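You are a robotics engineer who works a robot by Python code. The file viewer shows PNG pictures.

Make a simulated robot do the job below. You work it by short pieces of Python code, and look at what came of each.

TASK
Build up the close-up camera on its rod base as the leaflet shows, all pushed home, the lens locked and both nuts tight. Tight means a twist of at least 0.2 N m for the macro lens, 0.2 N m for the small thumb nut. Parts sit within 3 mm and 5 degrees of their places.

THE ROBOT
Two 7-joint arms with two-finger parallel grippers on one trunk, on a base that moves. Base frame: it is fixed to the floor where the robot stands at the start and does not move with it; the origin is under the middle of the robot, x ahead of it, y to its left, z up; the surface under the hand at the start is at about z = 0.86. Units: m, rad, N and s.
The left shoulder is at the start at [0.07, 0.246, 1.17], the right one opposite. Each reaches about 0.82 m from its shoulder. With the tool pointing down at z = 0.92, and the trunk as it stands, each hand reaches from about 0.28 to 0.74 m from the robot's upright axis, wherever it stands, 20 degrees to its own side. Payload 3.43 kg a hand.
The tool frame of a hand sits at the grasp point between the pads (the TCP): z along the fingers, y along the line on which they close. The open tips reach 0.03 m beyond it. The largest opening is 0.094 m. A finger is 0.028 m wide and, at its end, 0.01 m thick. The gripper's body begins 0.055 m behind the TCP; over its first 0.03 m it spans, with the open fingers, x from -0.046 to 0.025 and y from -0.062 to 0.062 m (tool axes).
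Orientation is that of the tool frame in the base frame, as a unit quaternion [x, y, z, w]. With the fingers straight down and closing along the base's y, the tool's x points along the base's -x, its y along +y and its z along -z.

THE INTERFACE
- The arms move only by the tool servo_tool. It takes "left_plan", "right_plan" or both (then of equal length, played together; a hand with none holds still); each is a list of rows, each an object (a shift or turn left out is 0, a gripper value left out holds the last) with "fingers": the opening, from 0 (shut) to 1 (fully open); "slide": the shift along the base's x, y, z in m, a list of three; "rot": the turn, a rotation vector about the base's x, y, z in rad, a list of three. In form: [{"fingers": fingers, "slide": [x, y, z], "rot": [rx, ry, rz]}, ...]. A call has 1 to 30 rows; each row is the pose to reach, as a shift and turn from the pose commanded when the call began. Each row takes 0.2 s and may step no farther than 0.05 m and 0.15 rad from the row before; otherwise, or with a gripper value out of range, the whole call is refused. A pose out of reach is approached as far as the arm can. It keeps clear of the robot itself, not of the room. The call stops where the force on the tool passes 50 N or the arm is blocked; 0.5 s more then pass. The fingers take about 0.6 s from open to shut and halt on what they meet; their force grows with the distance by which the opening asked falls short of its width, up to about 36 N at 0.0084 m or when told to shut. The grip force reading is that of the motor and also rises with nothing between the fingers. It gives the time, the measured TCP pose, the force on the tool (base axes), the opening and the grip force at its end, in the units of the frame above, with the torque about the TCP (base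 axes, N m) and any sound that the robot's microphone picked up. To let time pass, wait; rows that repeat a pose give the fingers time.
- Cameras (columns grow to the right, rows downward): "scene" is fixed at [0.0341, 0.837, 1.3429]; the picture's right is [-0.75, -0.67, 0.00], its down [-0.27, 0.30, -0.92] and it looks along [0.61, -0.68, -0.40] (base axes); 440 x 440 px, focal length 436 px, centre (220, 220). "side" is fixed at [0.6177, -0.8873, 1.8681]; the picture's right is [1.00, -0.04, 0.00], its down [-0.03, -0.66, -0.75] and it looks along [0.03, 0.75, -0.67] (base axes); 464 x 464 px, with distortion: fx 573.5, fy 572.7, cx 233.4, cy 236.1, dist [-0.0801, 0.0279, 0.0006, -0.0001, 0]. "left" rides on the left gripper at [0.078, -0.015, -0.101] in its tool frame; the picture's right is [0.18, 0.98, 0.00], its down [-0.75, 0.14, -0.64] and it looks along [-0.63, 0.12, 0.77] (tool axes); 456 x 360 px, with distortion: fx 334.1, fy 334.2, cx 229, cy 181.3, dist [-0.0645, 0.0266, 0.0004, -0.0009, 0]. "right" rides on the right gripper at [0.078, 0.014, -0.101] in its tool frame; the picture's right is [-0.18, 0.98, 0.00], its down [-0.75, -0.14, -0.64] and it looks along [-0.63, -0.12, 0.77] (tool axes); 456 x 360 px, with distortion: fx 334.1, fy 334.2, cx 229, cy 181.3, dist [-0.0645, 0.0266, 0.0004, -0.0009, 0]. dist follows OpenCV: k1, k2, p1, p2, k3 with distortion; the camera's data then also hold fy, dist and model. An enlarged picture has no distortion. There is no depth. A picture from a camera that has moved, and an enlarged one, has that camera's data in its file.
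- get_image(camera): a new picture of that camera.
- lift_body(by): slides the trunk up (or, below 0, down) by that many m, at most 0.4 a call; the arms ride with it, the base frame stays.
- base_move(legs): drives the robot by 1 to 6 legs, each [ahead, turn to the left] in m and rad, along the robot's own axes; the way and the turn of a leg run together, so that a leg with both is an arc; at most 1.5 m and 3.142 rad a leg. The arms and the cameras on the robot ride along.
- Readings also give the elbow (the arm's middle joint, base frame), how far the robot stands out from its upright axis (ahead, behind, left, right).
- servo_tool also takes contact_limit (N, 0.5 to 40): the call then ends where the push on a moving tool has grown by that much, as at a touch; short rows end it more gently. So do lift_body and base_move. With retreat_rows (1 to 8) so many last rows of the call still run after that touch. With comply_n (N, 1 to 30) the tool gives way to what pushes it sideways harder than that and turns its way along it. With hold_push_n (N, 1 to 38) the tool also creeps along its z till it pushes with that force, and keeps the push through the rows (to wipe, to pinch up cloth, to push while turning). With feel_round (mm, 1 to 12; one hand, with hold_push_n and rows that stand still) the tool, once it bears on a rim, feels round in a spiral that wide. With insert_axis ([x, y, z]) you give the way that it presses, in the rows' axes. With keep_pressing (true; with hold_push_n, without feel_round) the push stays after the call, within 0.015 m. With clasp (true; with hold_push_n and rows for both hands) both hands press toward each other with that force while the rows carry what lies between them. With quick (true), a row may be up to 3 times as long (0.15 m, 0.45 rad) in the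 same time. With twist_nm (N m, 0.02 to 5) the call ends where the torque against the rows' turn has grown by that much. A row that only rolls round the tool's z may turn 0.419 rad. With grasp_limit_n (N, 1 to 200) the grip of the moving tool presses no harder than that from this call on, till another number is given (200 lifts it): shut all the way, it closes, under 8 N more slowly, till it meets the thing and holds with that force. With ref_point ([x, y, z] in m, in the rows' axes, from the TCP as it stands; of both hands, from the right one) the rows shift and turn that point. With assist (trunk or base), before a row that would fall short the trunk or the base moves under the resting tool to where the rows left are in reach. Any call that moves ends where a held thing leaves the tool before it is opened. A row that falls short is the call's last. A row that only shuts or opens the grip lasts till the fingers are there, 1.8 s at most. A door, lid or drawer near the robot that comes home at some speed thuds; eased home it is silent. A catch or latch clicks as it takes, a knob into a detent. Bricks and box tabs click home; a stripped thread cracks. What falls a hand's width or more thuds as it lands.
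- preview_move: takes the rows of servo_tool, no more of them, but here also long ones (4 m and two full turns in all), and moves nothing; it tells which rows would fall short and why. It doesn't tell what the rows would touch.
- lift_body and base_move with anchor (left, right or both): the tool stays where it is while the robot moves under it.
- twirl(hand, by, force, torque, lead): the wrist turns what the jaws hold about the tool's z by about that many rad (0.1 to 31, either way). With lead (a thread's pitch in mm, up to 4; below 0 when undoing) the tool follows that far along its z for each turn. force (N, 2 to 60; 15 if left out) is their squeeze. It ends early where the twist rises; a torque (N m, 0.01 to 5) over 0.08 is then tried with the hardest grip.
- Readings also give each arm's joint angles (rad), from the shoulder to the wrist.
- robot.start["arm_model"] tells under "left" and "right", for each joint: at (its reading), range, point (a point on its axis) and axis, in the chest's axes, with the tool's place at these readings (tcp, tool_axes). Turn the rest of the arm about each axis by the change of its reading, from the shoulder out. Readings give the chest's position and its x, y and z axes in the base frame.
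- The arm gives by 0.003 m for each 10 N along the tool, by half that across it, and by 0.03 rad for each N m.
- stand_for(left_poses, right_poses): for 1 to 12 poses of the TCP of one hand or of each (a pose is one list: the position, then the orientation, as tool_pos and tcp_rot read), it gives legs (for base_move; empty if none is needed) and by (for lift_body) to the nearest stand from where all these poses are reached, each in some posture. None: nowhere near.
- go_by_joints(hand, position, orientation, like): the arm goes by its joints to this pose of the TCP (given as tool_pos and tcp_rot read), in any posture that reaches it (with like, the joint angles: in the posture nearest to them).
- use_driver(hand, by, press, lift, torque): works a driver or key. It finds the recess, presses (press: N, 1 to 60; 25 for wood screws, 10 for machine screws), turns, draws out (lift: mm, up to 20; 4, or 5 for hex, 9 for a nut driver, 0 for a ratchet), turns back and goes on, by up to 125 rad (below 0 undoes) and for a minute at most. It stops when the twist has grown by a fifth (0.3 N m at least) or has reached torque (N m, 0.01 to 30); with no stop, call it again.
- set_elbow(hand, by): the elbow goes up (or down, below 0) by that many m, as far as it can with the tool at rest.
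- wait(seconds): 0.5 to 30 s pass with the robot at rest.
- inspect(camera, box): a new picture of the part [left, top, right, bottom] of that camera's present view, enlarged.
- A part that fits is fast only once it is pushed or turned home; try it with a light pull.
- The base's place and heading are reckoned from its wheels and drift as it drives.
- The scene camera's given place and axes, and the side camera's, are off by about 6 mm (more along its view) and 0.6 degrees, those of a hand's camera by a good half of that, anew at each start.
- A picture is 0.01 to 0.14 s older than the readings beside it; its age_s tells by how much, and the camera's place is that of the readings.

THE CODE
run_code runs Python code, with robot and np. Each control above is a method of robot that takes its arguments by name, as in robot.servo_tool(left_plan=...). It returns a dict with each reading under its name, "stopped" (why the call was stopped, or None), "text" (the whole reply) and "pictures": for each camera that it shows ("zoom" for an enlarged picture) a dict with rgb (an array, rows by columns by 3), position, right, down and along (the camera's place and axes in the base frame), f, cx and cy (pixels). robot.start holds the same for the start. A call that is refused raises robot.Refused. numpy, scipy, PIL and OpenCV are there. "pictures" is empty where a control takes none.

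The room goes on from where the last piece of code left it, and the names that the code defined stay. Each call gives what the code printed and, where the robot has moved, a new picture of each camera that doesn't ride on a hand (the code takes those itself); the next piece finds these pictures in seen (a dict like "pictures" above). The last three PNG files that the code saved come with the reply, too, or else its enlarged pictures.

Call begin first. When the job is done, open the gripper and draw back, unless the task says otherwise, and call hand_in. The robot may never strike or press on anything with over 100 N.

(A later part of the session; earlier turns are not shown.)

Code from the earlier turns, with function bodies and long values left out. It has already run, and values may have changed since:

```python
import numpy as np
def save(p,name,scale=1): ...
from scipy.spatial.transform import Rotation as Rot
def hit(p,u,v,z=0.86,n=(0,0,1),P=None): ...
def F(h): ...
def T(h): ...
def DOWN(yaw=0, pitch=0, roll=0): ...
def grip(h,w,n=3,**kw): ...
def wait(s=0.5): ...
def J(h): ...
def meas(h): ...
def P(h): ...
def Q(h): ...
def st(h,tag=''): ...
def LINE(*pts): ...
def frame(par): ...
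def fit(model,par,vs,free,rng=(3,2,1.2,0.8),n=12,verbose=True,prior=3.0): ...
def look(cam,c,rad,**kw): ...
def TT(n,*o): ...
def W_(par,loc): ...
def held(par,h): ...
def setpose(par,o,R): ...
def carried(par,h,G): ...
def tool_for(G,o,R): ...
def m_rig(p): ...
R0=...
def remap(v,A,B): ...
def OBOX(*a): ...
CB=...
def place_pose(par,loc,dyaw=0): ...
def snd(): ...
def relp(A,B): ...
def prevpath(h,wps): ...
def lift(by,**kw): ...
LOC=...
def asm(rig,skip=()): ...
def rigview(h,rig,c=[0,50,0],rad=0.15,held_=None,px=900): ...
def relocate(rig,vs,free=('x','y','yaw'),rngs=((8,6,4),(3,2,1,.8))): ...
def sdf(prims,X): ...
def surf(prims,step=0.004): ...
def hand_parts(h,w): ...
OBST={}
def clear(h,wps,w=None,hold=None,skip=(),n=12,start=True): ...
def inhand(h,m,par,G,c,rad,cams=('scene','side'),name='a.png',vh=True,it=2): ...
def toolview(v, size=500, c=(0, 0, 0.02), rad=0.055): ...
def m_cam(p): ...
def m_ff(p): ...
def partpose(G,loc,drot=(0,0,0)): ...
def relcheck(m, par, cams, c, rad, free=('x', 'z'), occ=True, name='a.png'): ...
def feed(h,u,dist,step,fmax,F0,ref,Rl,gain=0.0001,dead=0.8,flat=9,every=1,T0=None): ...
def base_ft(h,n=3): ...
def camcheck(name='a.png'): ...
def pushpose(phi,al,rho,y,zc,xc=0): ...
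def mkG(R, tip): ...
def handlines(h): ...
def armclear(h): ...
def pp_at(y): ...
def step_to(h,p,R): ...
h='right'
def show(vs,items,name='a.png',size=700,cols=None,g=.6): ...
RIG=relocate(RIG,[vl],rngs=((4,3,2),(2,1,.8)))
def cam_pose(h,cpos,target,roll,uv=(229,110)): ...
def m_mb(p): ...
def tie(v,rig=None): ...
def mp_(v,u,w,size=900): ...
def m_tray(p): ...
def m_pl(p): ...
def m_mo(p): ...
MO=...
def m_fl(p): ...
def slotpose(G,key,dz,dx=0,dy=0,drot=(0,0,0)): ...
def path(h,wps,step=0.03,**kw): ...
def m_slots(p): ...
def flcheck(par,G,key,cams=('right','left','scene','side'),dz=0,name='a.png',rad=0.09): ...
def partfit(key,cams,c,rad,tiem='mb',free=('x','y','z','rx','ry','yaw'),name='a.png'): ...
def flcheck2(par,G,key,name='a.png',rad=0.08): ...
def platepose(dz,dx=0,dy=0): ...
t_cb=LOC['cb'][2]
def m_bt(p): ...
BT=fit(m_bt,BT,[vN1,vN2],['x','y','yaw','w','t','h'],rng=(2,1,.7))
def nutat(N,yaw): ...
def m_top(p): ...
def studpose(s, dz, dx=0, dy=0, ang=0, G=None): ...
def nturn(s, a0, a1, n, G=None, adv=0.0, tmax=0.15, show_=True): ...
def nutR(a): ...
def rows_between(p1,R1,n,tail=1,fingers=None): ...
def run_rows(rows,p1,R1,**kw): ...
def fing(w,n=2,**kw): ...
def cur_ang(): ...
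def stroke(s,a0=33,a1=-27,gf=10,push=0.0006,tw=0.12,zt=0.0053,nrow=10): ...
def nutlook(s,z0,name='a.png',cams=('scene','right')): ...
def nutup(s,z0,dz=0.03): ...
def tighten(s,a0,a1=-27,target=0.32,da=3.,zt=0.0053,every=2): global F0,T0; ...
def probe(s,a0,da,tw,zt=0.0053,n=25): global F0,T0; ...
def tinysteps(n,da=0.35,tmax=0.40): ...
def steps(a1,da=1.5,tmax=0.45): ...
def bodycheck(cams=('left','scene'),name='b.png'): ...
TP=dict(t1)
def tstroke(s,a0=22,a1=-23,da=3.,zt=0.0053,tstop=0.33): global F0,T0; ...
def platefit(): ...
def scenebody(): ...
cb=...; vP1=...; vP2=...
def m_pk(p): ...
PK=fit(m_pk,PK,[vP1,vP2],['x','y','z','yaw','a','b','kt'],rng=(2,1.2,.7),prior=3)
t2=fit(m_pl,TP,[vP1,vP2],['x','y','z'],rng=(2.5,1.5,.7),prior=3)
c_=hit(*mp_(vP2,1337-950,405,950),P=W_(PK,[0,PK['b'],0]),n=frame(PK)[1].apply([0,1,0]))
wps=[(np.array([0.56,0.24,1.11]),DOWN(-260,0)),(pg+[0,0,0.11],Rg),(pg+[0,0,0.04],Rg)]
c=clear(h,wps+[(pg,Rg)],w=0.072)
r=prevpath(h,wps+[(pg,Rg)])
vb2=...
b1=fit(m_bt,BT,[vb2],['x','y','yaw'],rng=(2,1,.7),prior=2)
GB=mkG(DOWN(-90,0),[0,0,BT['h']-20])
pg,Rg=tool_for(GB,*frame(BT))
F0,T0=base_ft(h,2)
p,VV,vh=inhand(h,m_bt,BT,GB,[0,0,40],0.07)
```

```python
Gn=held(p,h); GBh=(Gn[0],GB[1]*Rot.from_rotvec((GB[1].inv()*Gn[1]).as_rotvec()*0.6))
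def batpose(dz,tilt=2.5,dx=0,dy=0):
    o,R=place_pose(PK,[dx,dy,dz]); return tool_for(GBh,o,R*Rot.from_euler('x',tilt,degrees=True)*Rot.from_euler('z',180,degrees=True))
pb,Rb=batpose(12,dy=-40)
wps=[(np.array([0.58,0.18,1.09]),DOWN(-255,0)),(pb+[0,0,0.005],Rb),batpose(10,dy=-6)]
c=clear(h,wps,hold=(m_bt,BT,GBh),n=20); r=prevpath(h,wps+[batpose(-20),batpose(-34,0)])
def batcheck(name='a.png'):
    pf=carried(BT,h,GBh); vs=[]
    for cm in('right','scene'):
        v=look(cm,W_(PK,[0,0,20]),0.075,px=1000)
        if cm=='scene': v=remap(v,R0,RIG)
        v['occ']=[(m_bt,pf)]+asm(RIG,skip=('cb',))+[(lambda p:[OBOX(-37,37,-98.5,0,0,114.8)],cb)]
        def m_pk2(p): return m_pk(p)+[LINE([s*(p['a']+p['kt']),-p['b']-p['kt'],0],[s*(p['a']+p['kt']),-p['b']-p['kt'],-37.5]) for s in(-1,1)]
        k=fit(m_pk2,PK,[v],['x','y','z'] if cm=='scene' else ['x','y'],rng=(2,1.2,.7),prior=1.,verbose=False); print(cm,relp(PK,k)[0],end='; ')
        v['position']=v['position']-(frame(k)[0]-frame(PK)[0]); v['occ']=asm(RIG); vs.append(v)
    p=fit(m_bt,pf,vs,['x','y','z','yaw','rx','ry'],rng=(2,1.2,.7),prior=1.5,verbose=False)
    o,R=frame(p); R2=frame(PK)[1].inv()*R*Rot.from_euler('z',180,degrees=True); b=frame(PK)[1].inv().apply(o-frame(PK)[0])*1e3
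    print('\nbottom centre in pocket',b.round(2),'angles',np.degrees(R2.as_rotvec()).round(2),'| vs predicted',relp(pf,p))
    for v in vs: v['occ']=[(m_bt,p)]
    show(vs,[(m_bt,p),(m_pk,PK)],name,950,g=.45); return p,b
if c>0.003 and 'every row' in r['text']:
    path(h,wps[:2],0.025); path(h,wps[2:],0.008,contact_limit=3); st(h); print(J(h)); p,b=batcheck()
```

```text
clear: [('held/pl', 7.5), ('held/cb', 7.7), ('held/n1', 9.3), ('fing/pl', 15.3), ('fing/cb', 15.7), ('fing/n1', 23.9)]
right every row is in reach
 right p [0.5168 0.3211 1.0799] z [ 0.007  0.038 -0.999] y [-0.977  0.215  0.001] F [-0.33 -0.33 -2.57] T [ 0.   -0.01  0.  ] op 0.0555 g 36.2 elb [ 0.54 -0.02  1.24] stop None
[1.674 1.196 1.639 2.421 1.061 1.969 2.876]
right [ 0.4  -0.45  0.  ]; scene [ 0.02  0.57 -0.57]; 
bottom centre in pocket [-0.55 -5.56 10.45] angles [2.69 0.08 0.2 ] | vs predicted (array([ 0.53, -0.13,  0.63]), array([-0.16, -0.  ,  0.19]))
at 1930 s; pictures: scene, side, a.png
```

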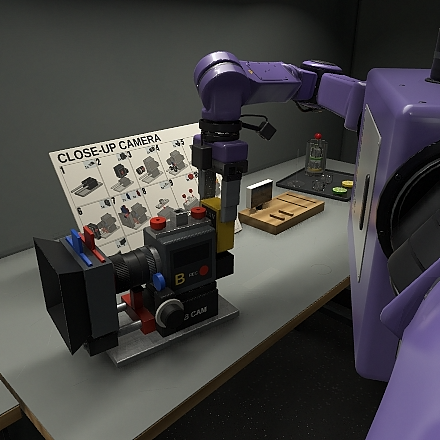

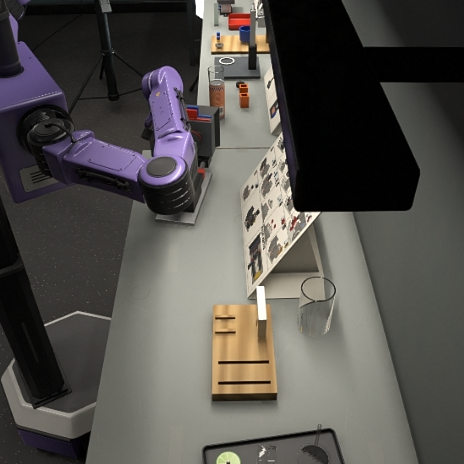

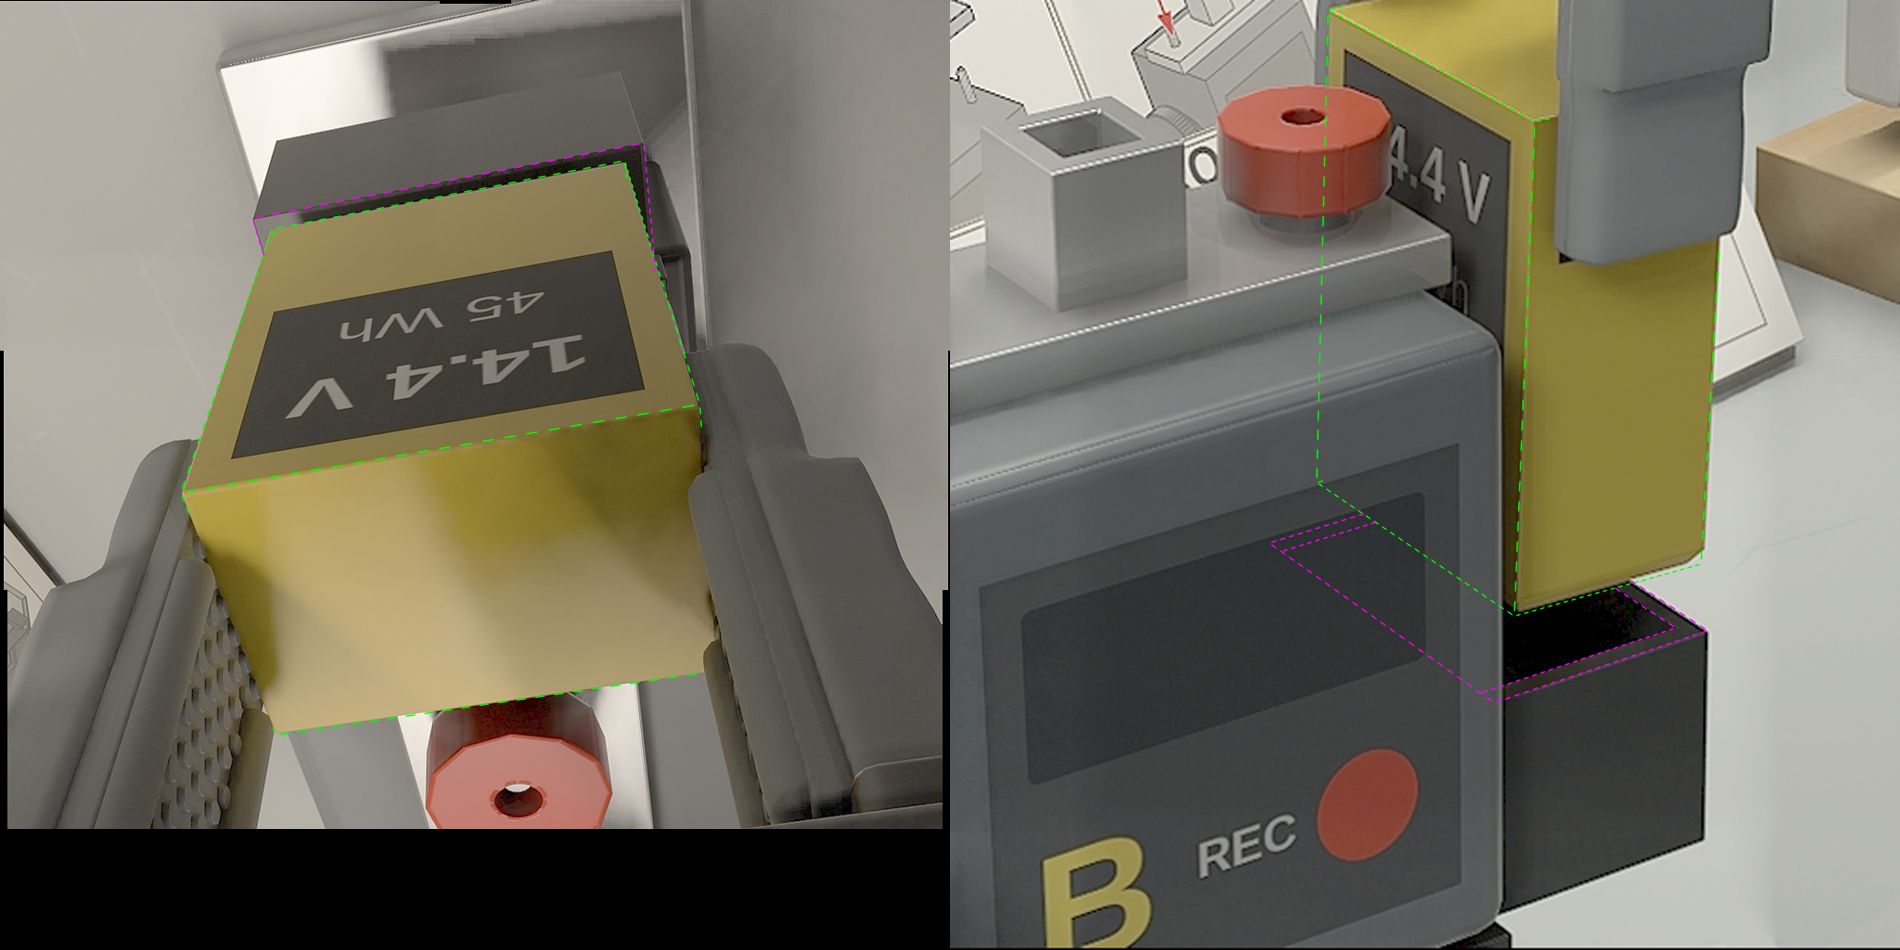

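```python
GBh=held(p,h); Rl=frame(PK)[1]
path(h,[batpose(5,dy=-3),batpose(4,dy=-0.6)],0.003,contact_limit=3); F0,T0=base_ft(h)
ref=batpose(0)[0]; ub=Rl.apply([0,np.sin(np.radians(2.5)),-np.cos(np.radians(2.5))])
r=feed(h,ub,0.024,0.0012,3,F0,ref,Rl,T0=T0,flat=3,every=2,dead=0.6)
v=look('scene',W_(PK,[0,10,35]),0.06,px=1000); save((255*(v['rgb']/255.)**.5).astype('uint8'),'a.png',2)
```

```text
cmd [-0.2 -0.4  2.7] meas [-0.6  0.3  2.4] F [ 0.2  0.3 -0.6] T [-0.03 -0.03  0.04] 
cmd [-0.2 -0.3  0.3] meas [0.8 0.3 0.4] F [-0.1  0.2 -0.2] T [0.03 0.01 0.02] 
cmd [-0.2 -0.2 -2.1] meas [-0.8 -1.9 -0.5] F [0.6 1.1 2.4] T [ 0.07 -0.12  0.  ] 
cmd [-0.1 -0.  -4.5] meas [-0.9  0.4 -4.5] F [-0.4  1.5  0.8] T [ 0.07 -0.08  0.06] 
cmd [-0.2  0.2 -6.8] meas [-0.4  0.6 -6.6] F [0.3 0.2 0. ] T [ 0.09 -0.05  0.03] 
cmd [-0.2  0.3 -9.2] meas [-0.2  0.5 -9.2] F [-0.3  0.   0.4] T [-0.    0.03 -0.01] 
cmd [ -0.2   0.4 -11.6] meas [-0.8  0.7 -9.9] F [0.1 0.6 3.2] T [-0.06 -0.01  0.1 ]
at 1943 s; pictures: scene, side, a.png
```

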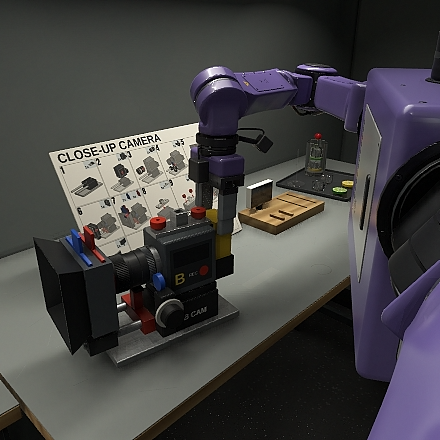

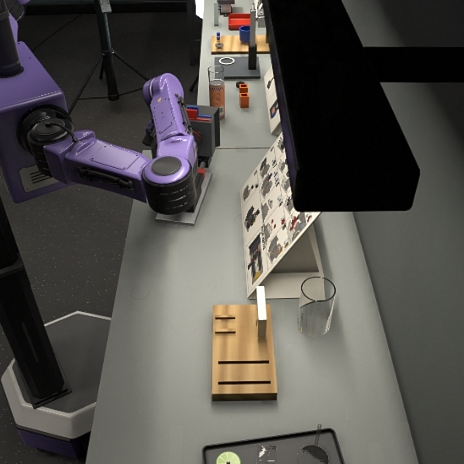

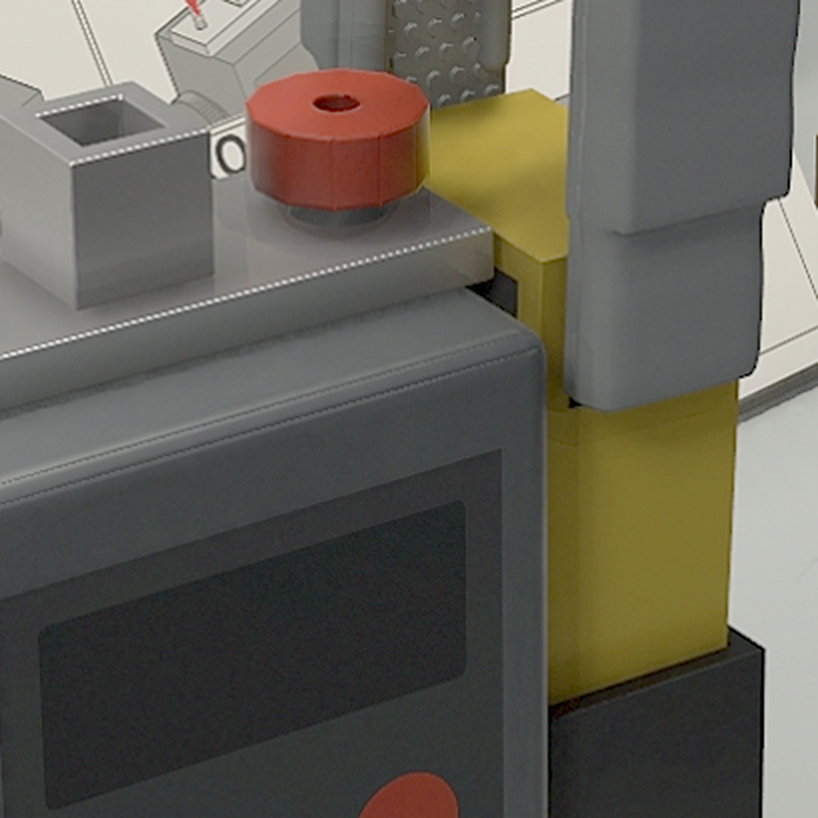

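```python
def pivot(pt,rv_local,d_local=(0,0,0)):
    c=W_(PK,pt); dR=Rot.from_rotvec(Rl.apply(np.radians(rv_local))); p=c+dR.apply(P(h)-c)+Rl.apply(np.array(d_local)*1e-3)
    r,mp=step_to(h,p,dR*Q(h)); pf=carried(BT,h,GBh); o,R=frame(pf); R2=Rl.inv()*R*Rot.from_euler('z',180,degrees=True)
    print('bottom',(Rl.inv().apply(o-frame(PK)[0])*1e3).round(1),'ang',np.degrees(R2.as_rotvec()).round(1),'F',Rl.inv().apply(F(h)-F0).round(1),'T',Rl.inv().apply(T(h)-T0).round(2),snd() or '')
pivot([0,0,-5],[-0.3,0,0.3]); pivot([0,0,-5],[-0.3,0,0]); pivot([0,0,-5],[0,0,0],[0,0,-1]); pivot([0,0,-5],[0,0,0],[0,0,-1])
```

```text
bottom [ -0.1   0.4 -11.6] ang [ 2.2 -0.   0.2] F [-0.1 -0.2  2. ] T [-0.02  0.01  0.01] 
bottom [ -0.1   0.3 -11.6] ang [ 1.9 -0.   0.2] F [0.6 0.7 1.7] T [ 0.   -0.09  0.01] 
bottom [ -0.1   0.3 -12.6] ang [ 1.9 -0.   0.2] F [0.2 0.  3.8] T [ 0.01 -0.02  0.  ] 
bottom [ -0.1   0.3 -13.6] ang [ 1.9 -0.   0.2] F [ 0.1 -0.8  4.6] T [ 0.01 -0.04  0.01]
at 1947 s; pictures: scene, side
```

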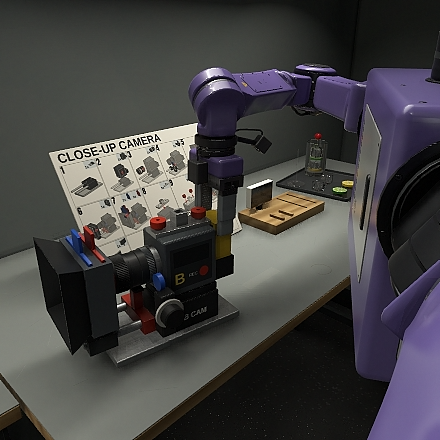

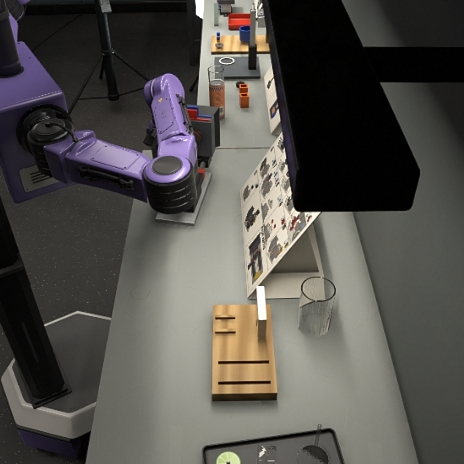

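```python
def mdepth():
    mp,mq=meas(h); return (Rl.inv().apply(mp+mq.apply(GBh[0])-frame(PK)[0])*1e3).round(1)
print(mdepth())
for rv,d in [([-0.3,0,0],[0,0,0]),([-0.3,0,0],[0,0,0]),([0,0,0],[0,0,-1]),([0,0,0],[0,0,-1]),([0,0,0],[0,0,-1])]:
    pivot([0,0,-6],rv,d); print('    meas',mdepth())
    if np.linalg.norm(F(h)-F0)>9: break
v=look('scene',W_(PK,[0,10,35]),0.06,px=1000); save((255*(v['rgb']/255.)**.5).astype('uint8'),'a.png',2)
```

```text
[ -1.4  -0.1 -12.3]
bottom [ -0.1   0.3 -13.6] ang [ 1.6 -0.   0.2] F [ 0.4 -0.2  4.3] T [-0.04 -0.04  0.  ] 
    meas [ -1.4  -0.1 -12.3]
bottom [ -0.1   0.3 -13.6] ang [ 1.3 -0.   0.2] F [-0.6  0.7  1.9] T [-0.    0.02  0.02] 
    meas [ -1.    0.5 -12.2]
bottom [ -0.1   0.3 -14.6] ang [ 1.3 -0.   0.2] F [ 0.1 -0.4  4.8] T [ 0.11 -0.07 -0.06] 
    meas [ -0.8   0.9 -12.8]
bottom [ -0.1   0.3 -15.6] ang [ 1.3 -0.   0.2] F [ 0.8 -0.6  4.3] T [ 0.13 -0.06 -0.05] 
    meas [ -0.2   0.2 -14. ]
bottom [ -0.1   0.3 -16.6] ang [ 1.3 -0.   0.2] F [ 0.  -1.   4.5] T [ 0.15 -0.09 -0.03] 
    meas [ -1.2   1.3 -14.3]
at 1952 s; pictures: scene, side, a.png
```

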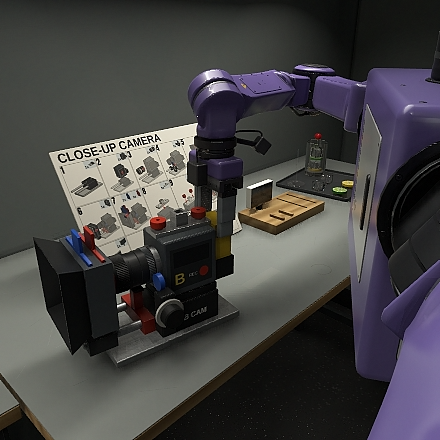

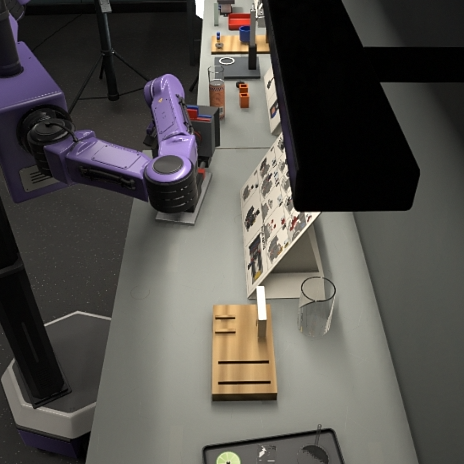

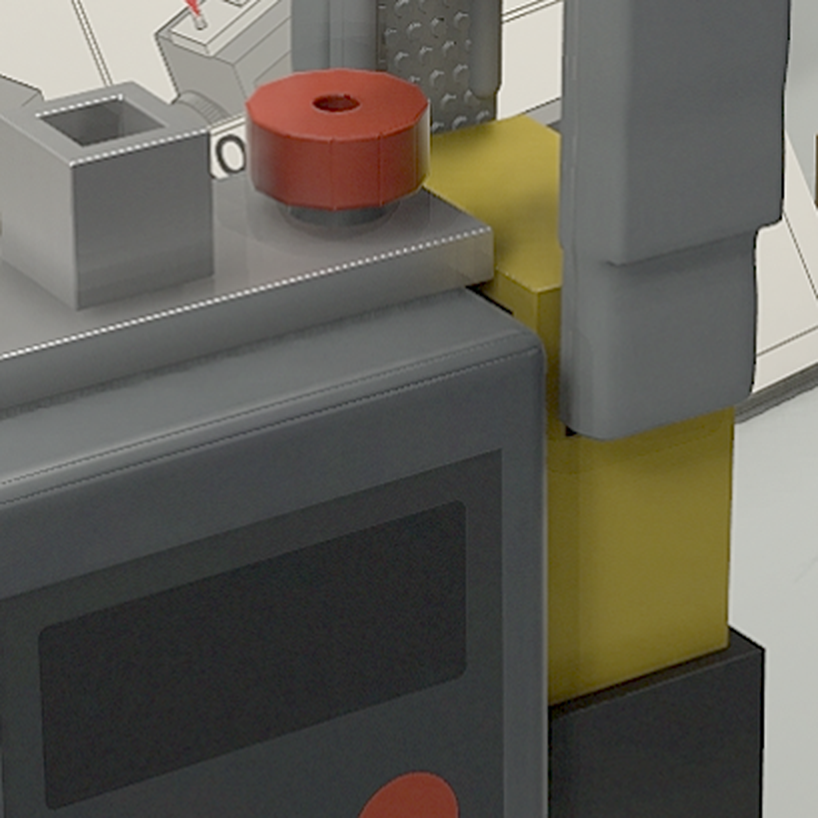

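```python
for rv,d in [([0,0,0],[0,0,-1])]*4+[([-0.45,0,0],[0,0,-0.7])]*3:
    pivot([0,0,-9],rv,d); print('    meas',mdepth())
    if np.linalg.norm(F(h)-F0)>9: break
```

```text
bottom [ -0.1   0.3 -17.6] ang [ 1.3 -0.   0.2] F [ 0.4 -1.   4.5] T [ 0.13 -0.08 -0.06] 
    meas [ -0.1   0.4 -15.4]
bottom [ -0.1   0.3 -18.6] ang [ 1.3 -0.   0.2] F [0.4 0.1 3.7] T [ 0.03  0.   -0.01] 
    meas [ -0.1   0.2 -17.6]
bottom [ -0.1   0.3 -19.6] ang [ 1.3 -0.   0.2] F [0.  0.2 4.2] T [-0.03 -0.03  0.03] 
    meas [ -0.8   0.5 -18.4]
bottom [ -0.1   0.3 -20.6] ang [ 1.3 -0.   0.2] F [ 0.2 -0.1  6.2] T [-0.06 -0.09  0.  ] 
    meas [ -0.2   0.3 -18.4]
bottom [ -0.1   0.2 -21.4] ang [ 0.8 -0.   0.2] F [ 1.  -0.4  7.3] T [-0.07 -0.09  0.  ] 
    meas [ -0.2   0.3 -18.7]
bottom [ -0.1   0.1 -22.1] ang [ 0.4 -0.   0.2] F [0.5 0.1 7.7] T [-0.06 -0.06  0.06] 
    meas [  0.3   0.3 -19.5]
bottom [ -0.1  -0.  -22.8] ang [-0.1 -0.   0.2] F [0.4 0.2 9.3] T [ 0.01 -0.04  0.03] 
    meas [ -0.4   0.5 -19.2]
at 1958 s; pictures: scene, side
```

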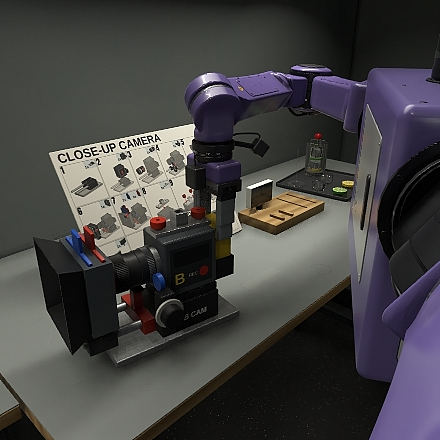

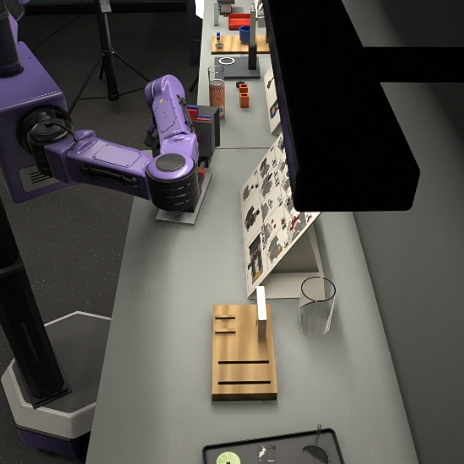

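```python
def bodytilt():
    v=remap(look('scene',W_(RIG,[0,0,60]),0.17,px=1100),R0,RIG); v['occ']=asm(RIG); r1=fit(m_rig,RIG,[v],['x','y','z'],rng=(3,2,1),prior=1.,verbose=False); v['position']=v['position']-(frame(r1)[0]-frame(RIG)[0])
    c0=setpose({'ll':78.7},*place_pose(RIG,t_cb)); v['occ']=asm(RIG,skip=('cb','ln'))+[(m_rig,RIG)]+[(m_bt,carried(BT,h,GBh))]
    c1=fit(m_cam,c0,[v],['y','z','rx'],rng=(3,2,1,.7),prior=2,verbose=False); return relp(RIG,c1),v
print(bodytilt()[0])
for i in range(14):
    pivot([0,0,-9],[0,0,0],[0,0,-1]); print('    meas',mdepth())
    if np.linalg.norm(F(h)-F0)>16 or snd(): break
t,v=bodytilt(); print(t); save((255*(v['rgb']/255.)**.5).astype('uint8'),'a.png')
```

```text
(array([-0.29,  1.16, 20.13]), array([0.16, 0.  , 0.  ]))
bottom [ -0.1  -0.  -23.8] ang [-0.1 -0.   0.2] F [ 1.2 -0.9 11.5] T [-0.09 -0.12  0.02] 
    meas [ -0.1   0.2 -20.3]
bottom [ -0.1  -0.  -24.8] ang [-0.1 -0.   0.2] F [ 0.5 -0.6 10.9] T [-0.08 -0.07  0.01] 
    meas [ -1.    0.5 -20.1]
bottom [ -0.1  -0.  -25.8] ang [-0.1 -0.   0.2] F [ 1.2 -1.3 13.8] T [-0.07 -0.12  0.02] 
    meas [ -0.3   1.1 -20.3]
bottom [ -0.1  -0.  -26.8] ang [-0.1 -0.   0.2] F [ 1.3 -0.6  9.8] T [-0.03 -0.09  0.02] 
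    meas [ -0.6   0.4 -22.6]
bottom [ -0.1  -0.  -27.8] ang [-0.1 -0.   0.2] F [ 1.4 -0.6  9.8] T [-0.06 -0.08  0.01] 
    meas [ -0.7  -0.1 -24. ]
bottom [ -0.1  -0.  -28.8] ang [-0.1 -0.   0.2] F [ 1.2 -0.7 10.3] T [-0.06 -0.05  0.  ] 
    meas [ -0.2   0.8 -25.2]
bottom [ -0.1  -0.  -29.8] ang [-0.1 -0.   0.2] F [ 1.2 -0.5 10.1] T [-0.04 -0.11 -0.02] 
    meas [ -0.1   0.8 -26.2]
bottom [ -0.1  -0.  -30.8] ang [-0.1 -0.   0.2] F [ 1.1 -0.7 10.1] T [-0.08 -0.09  0.05] 
    meas [ -0.2   0.8 -26.3]
bottom [ -0.1  -0.  -31.8] ang [-0.1 -0.   0.2] F [ 0.9 -0.7  9.6] T [-0.08 -0.11  0.01] 
    meas [ -1.1   0.2 -27.3]
bottom [ -0.1  -0.  -32.8] ang [-0.1 -0.   0.2] F [ 1.  -1.2  9.9] T [-0.04 -0.07 -0.03] 
    meas [ -0.5   0.1 -28.3]
bottom [ -0.1  -0.  -33.8] ang [-0.1 -0.   0.2] F [ 0.7 -1.   9.8] T [-0.06 -0.03  0.01] ['heard: snap']
    meas [  0.    0.1 -30.6]
(array([-0.29,  1.18, 20.12]), array([0.17, 0.  , 0.  ]))
at 1968 s; pictures: scene, side, a.png
```

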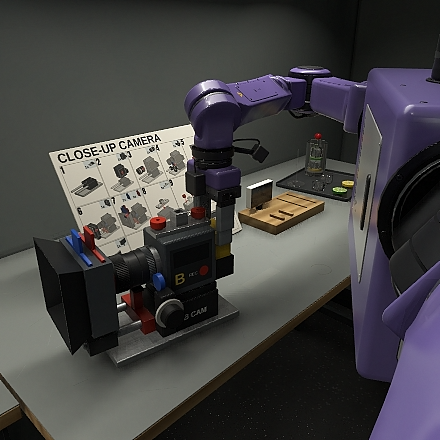

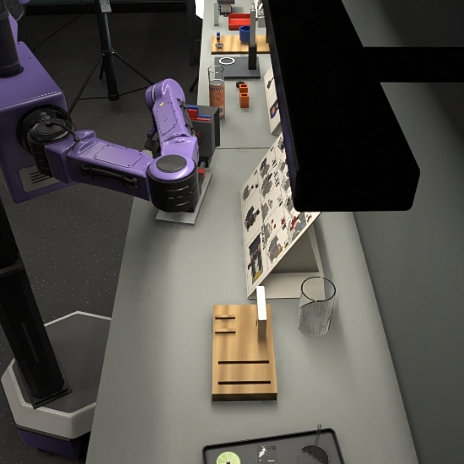

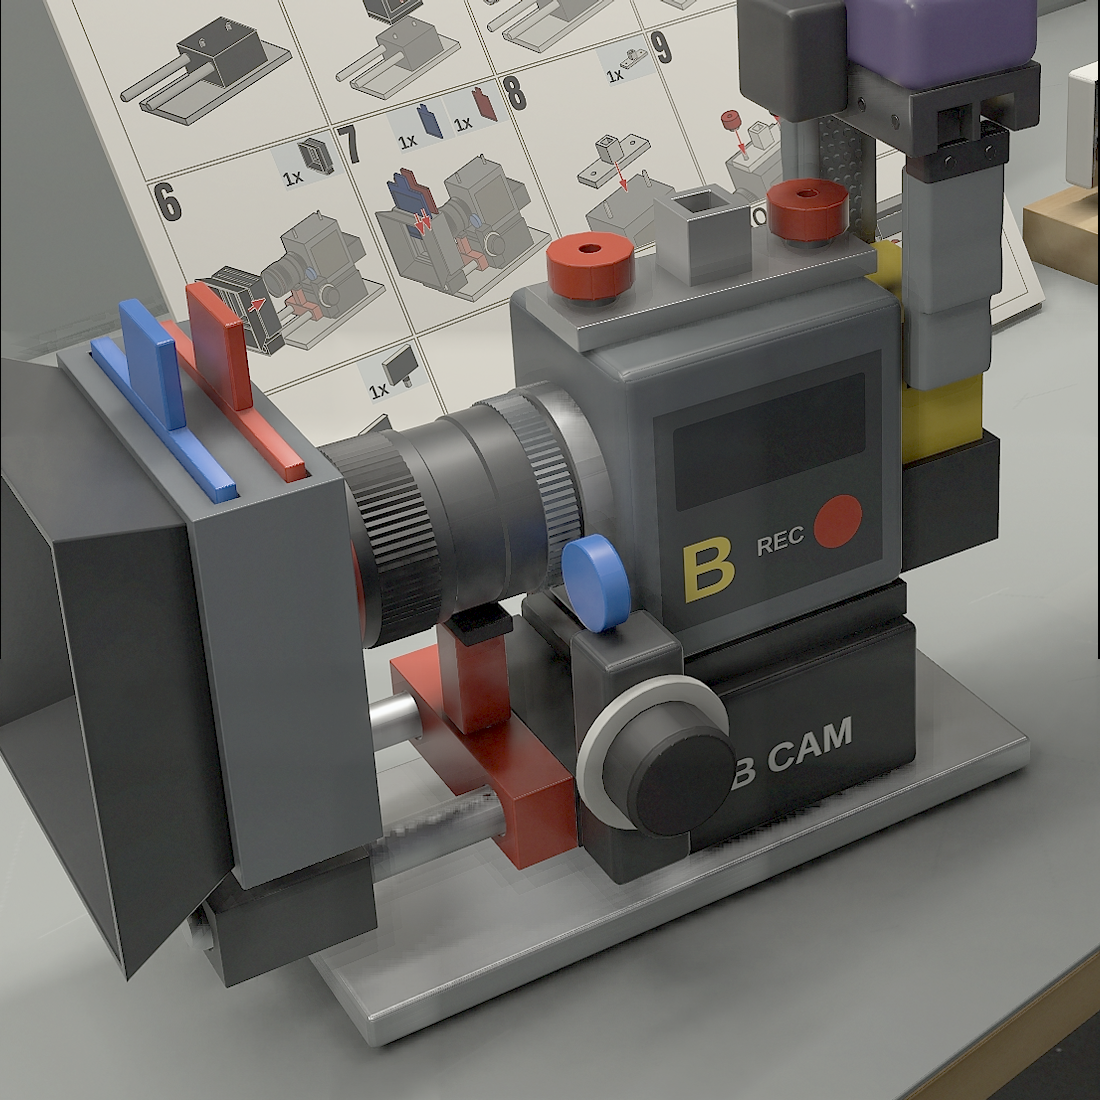

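```python
for i in range(10):
    pivot([0,0,-9],[0,0,0],[0,0,-1]); print('    meas',mdepth())
    if np.linalg.norm(F(h)-F0)>16.5: break
print(bodytilt()[0])
```

```text
bottom [ -0.1  -0.  -34.8] ang [-0.1 -0.   0.2] F [ 0.6 -1.2 10.4] T [-0.09 -0.04  0.03] 
    meas [  0.2   1.1 -30.7]
bottom [ -0.1  -0.  -35.8] ang [-0.1 -0.   0.2] F [ 1.5 -1.2 13. ] T [-0.05 -0.03  0.  ] 
    meas [  0.1   1.2 -30.7]
bottom [ -0.1  -0.  -36.8] ang [-0.1 -0.   0.2] F [ 1.9 -1.5 15.1] T [-0.04  0.06 -0.01] 
    meas [  0.9   0.8 -31.3]
bottom [ -0.1  -0.  -37.8] ang [-0.1 -0.   0.2] F [ 1.7 -2.2 17.7] T [-0.04  0.06  0.03] 
    meas [  0.9   0.7 -31.3]
(array([-0.29,  1.16, 20.1 ]), array([ 0.16,  0.  , -0.  ]))
at 1971 s; pictures: scene, side, 5568_zoom.png, 5569_zoom.png, 5570_zoom.png
```

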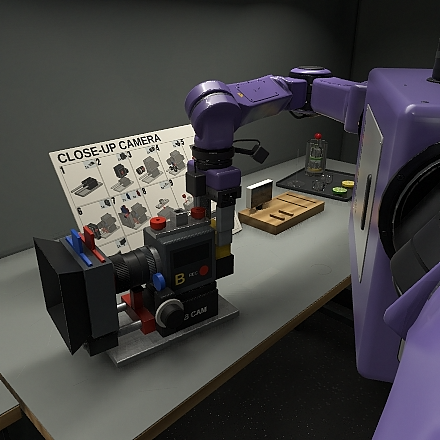

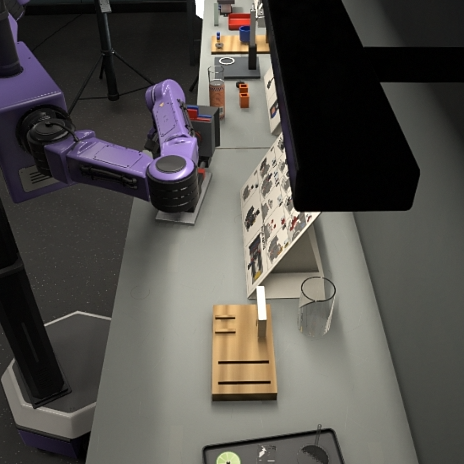

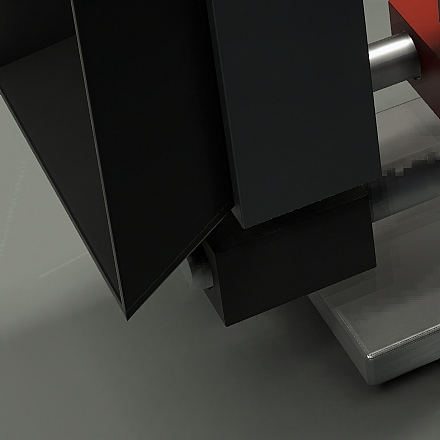

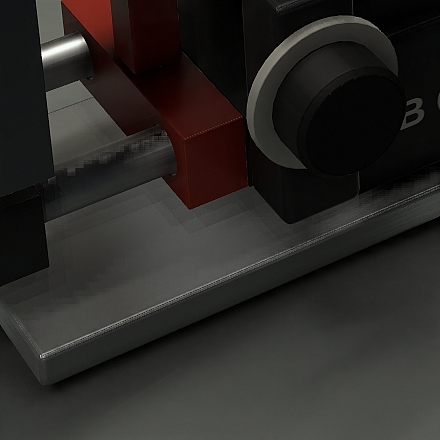

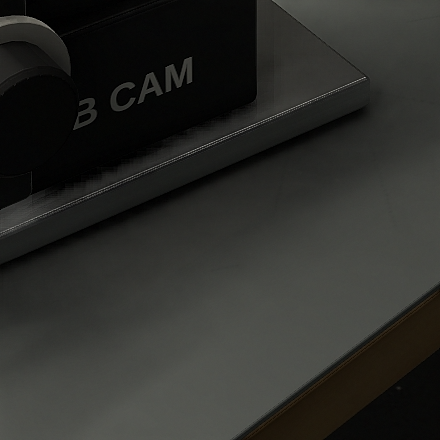

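```python
for i in range(2):
    pivot([0,0,-9],[0,0,0],[0,0,-1]); print('    meas',mdepth())
print(bodytilt()[0])
for dz in (4,3,1.5,1,0.8,0.6):
    pivot([0,0,-9],[0,0,0],[0,0,dz]); print('    meas',mdepth())
    if (F(h)-F0)[2]<-1.2: break
print('net vertical force on the tool',F(h)[2])
pivot([0,0,-9],[0,0,0],[0,0,-1.0]); grip(h,0.066,4); print(snd())
```

```text
bottom [ -0.1  -0.  -38.8] ang [-0.1 -0.   0.2] F [ 2.1 -2.4 20.5] T [-0.02  0.08  0.03] 
    meas [  0.8   0.8 -31.4]
bottom [ -0.1  -0.  -39.8] ang [-0.1 -0.   0.2] F [ 2.8 -2.5 23.3] T [-0.04  0.15  0.  ] 
    meas [  0.8   0.8 -31.4]
(array([-0.29,  1.19, 20.13]), array([0.17, 0.  , 0.  ]))
bottom [ -0.1  -0.  -35.8] ang [-0.1 -0.   0.2] F [ 1.7 -1.9 13. ] T [0.02 0.05 0.  ] 
    meas [  0.8   0.8 -31.4]
bottom [ -0.1  -0.  -32.8] ang [-0.1 -0.   0.2] F [ 0.3 -0.7  4.8] T [ 0.09  0.06 -0.04] 
    meas [  0.3   0.7 -31.1]
bottom [ -0.1  -0.  -31.3] ang [-0.1 -0.   0.2] F [ 0.2 -0.6  2.2] T [ 0.12  0.05 -0.01] 
    meas [  0.4   0.6 -31. ]
bottom [ -0.1  -0.  -30.3] ang [-0.1 -0.   0.2] F [-0.2  0.3 -1.9] T [-0.01 -0.03 -0.02] 
    meas [ -0.    0.6 -30.6]
net vertical force on the tool -4.29
bottom [ -0.1  -0.  -31.3] ang [-0.1 -0.   0.2] F [-0.3 -1.   1. ] T [-0.03  0.04  0.03] 
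grip right p [0.5193 0.3307 1.0383] z [-0.001 -0.009 -1.   ] y [-0.977  0.215 -0.001] F [-0.14 -0.14 -0.29] T [ 0.02  0.03 -0.01] op 0.0666 g 0.1 elb [ 0.55 -0.    1.23] stop None
[]
at 1979 s; pictures: scene, side, 5586_zoom.png, 5587_zoom.png, 5588_zoom.png
```

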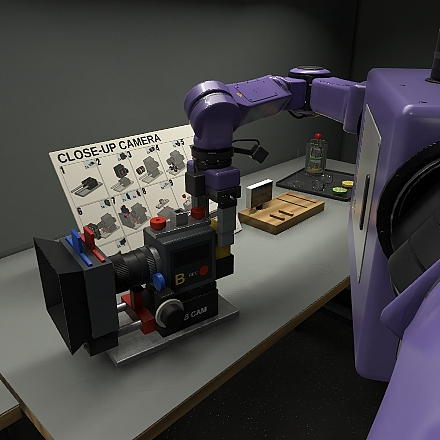

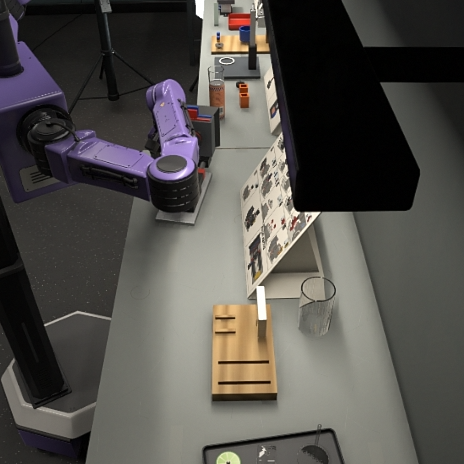

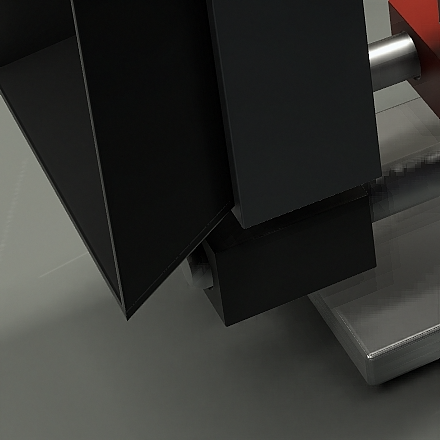

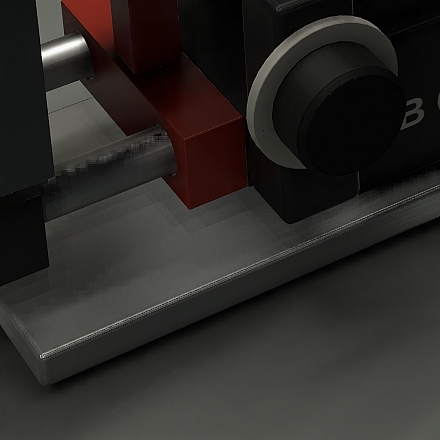

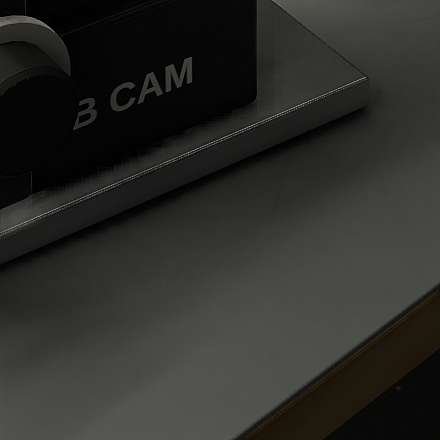

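```python
cbn=setpose(CB,*place_pose(RIG,t_cb)); 
LOC['bt']=(m_bt,dict(BT,rx=0,ry=0),frame(RIG)[1].inv().apply(W_(PK,[0,0,-31.3])-frame(RIG)[0])*1e3,Rot.from_euler('z',-0.4,degrees=True))
wps=[(P(h)+Rl.apply([0,-0.003,0.04]),Q(h)),(P(h)+Rl.apply([0,-0.012,0.085]),Q(h))]
c=clear(h,wps); path(h,wps,0.012,contact_limit=3)
v=look(h,W_(PK,[0,0,20]),0.075,px=1000); v2=remap(look('scene',W_(PK,[0,0,20]),0.075,px=900),R0,RIG)
b0=dict(zip(LOC,asm(RIG)))['bt'][1]
for w in(v,v2): w['occ']=asm(RIG,skip=('bt',))
b1=fit(m_bt,b0,[v,v2],['x','y','z','yaw'],rng=(2,1,.7),prior=1.5); print(relp(PK,b1))
show([v,v2],[(m_bt,b1)],'a.png',900,g=.5)
```

```text
clear: [('fing/bt', 3.4), ('fing/cb', 4.4), ('fing/pl', 13.6), ('fing/n1', 22.0), ('palm/pl', 22.1), ('palm/n1', 25.4)]
{'x': 519.41, 'y': 330.39, 'z': 947.73, 'yaw': -12.68} [(63, 0.07), (32, 0.14)]
(array([  0.49,  -0.12, -31.9 ]), array([ 0.  ,  0.  , -0.05]))
at 1984 s; pictures: scene, side, a.png
```

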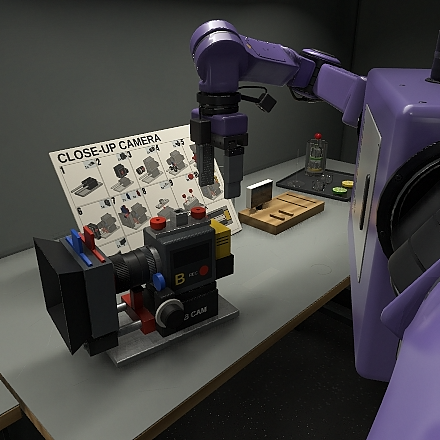

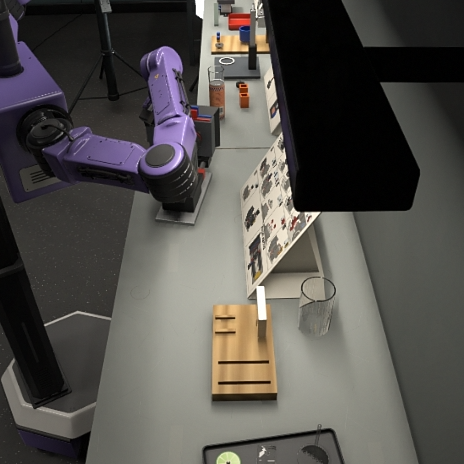

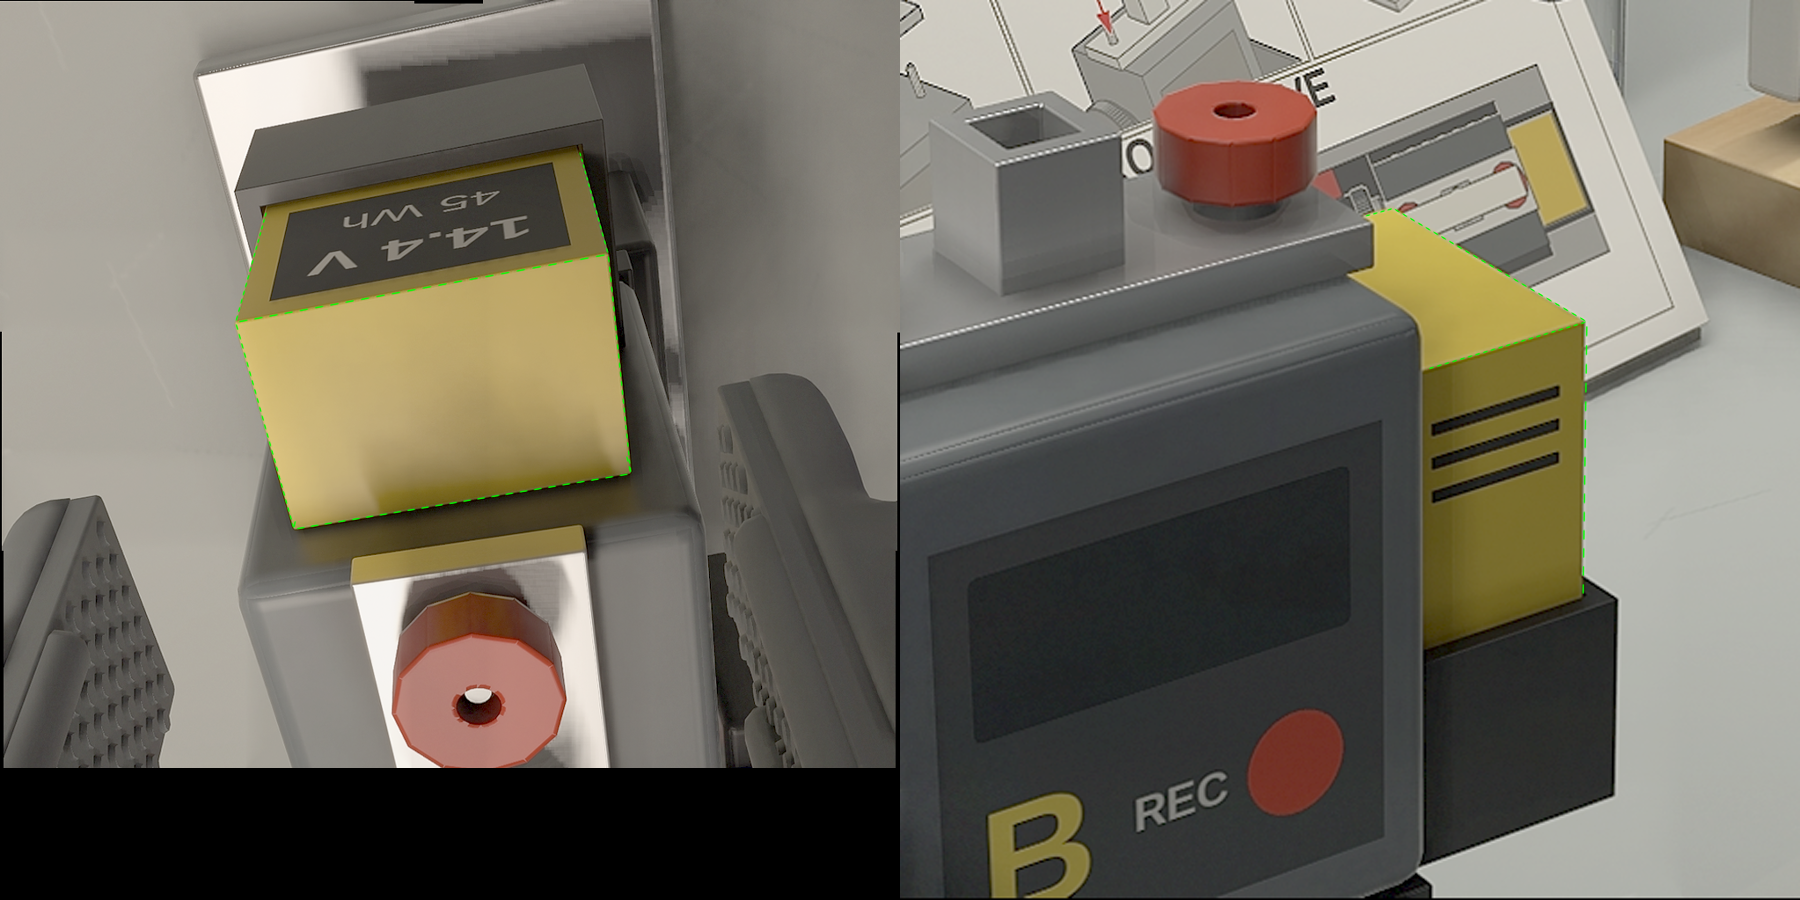

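```python
wps=[(np.array([0.56,0.22,1.13]),DOWN(-265,0)),(np.array([0.63,0.03,1.08]),DOWN(-290,0)),(np.array([0.66,-0.07,1.04]),DOWN(-345,0))]
c=clear(h,wps,w=0.08); r=prevpath(h,wps)
if c>0.015 and 'every row' in r['text']:
    path(h,wps,0.03,fingers=0.9); print(J(h))
    vm1=look(h,W_(MO,[0,0,-40]),0.07,px=1000); vm2=remap(look('scene',W_(MO,[0,0,-40]),0.07,px=900),R0,RIG); vm3=remap(look('side',W_(MO,[0,0,-40]),0.07,px=900),R0,RIG)
    show([vm1,vm2,vm3],[],'a.png',900,g=.45)
```

```text
clear: [('fing/n1', 44.4), ('fing/pl', 49.1), ('fing/cb', 51.8), ('fing/mo', 56.9), ('fing/bt', 65.1), ('fing/n2', 102.4)]
right every row is in reach
[1.895 2.072 1.408 1.88  0.707 2.159 2.442]
at 1991 s; pictures: scene, side, a.png
```

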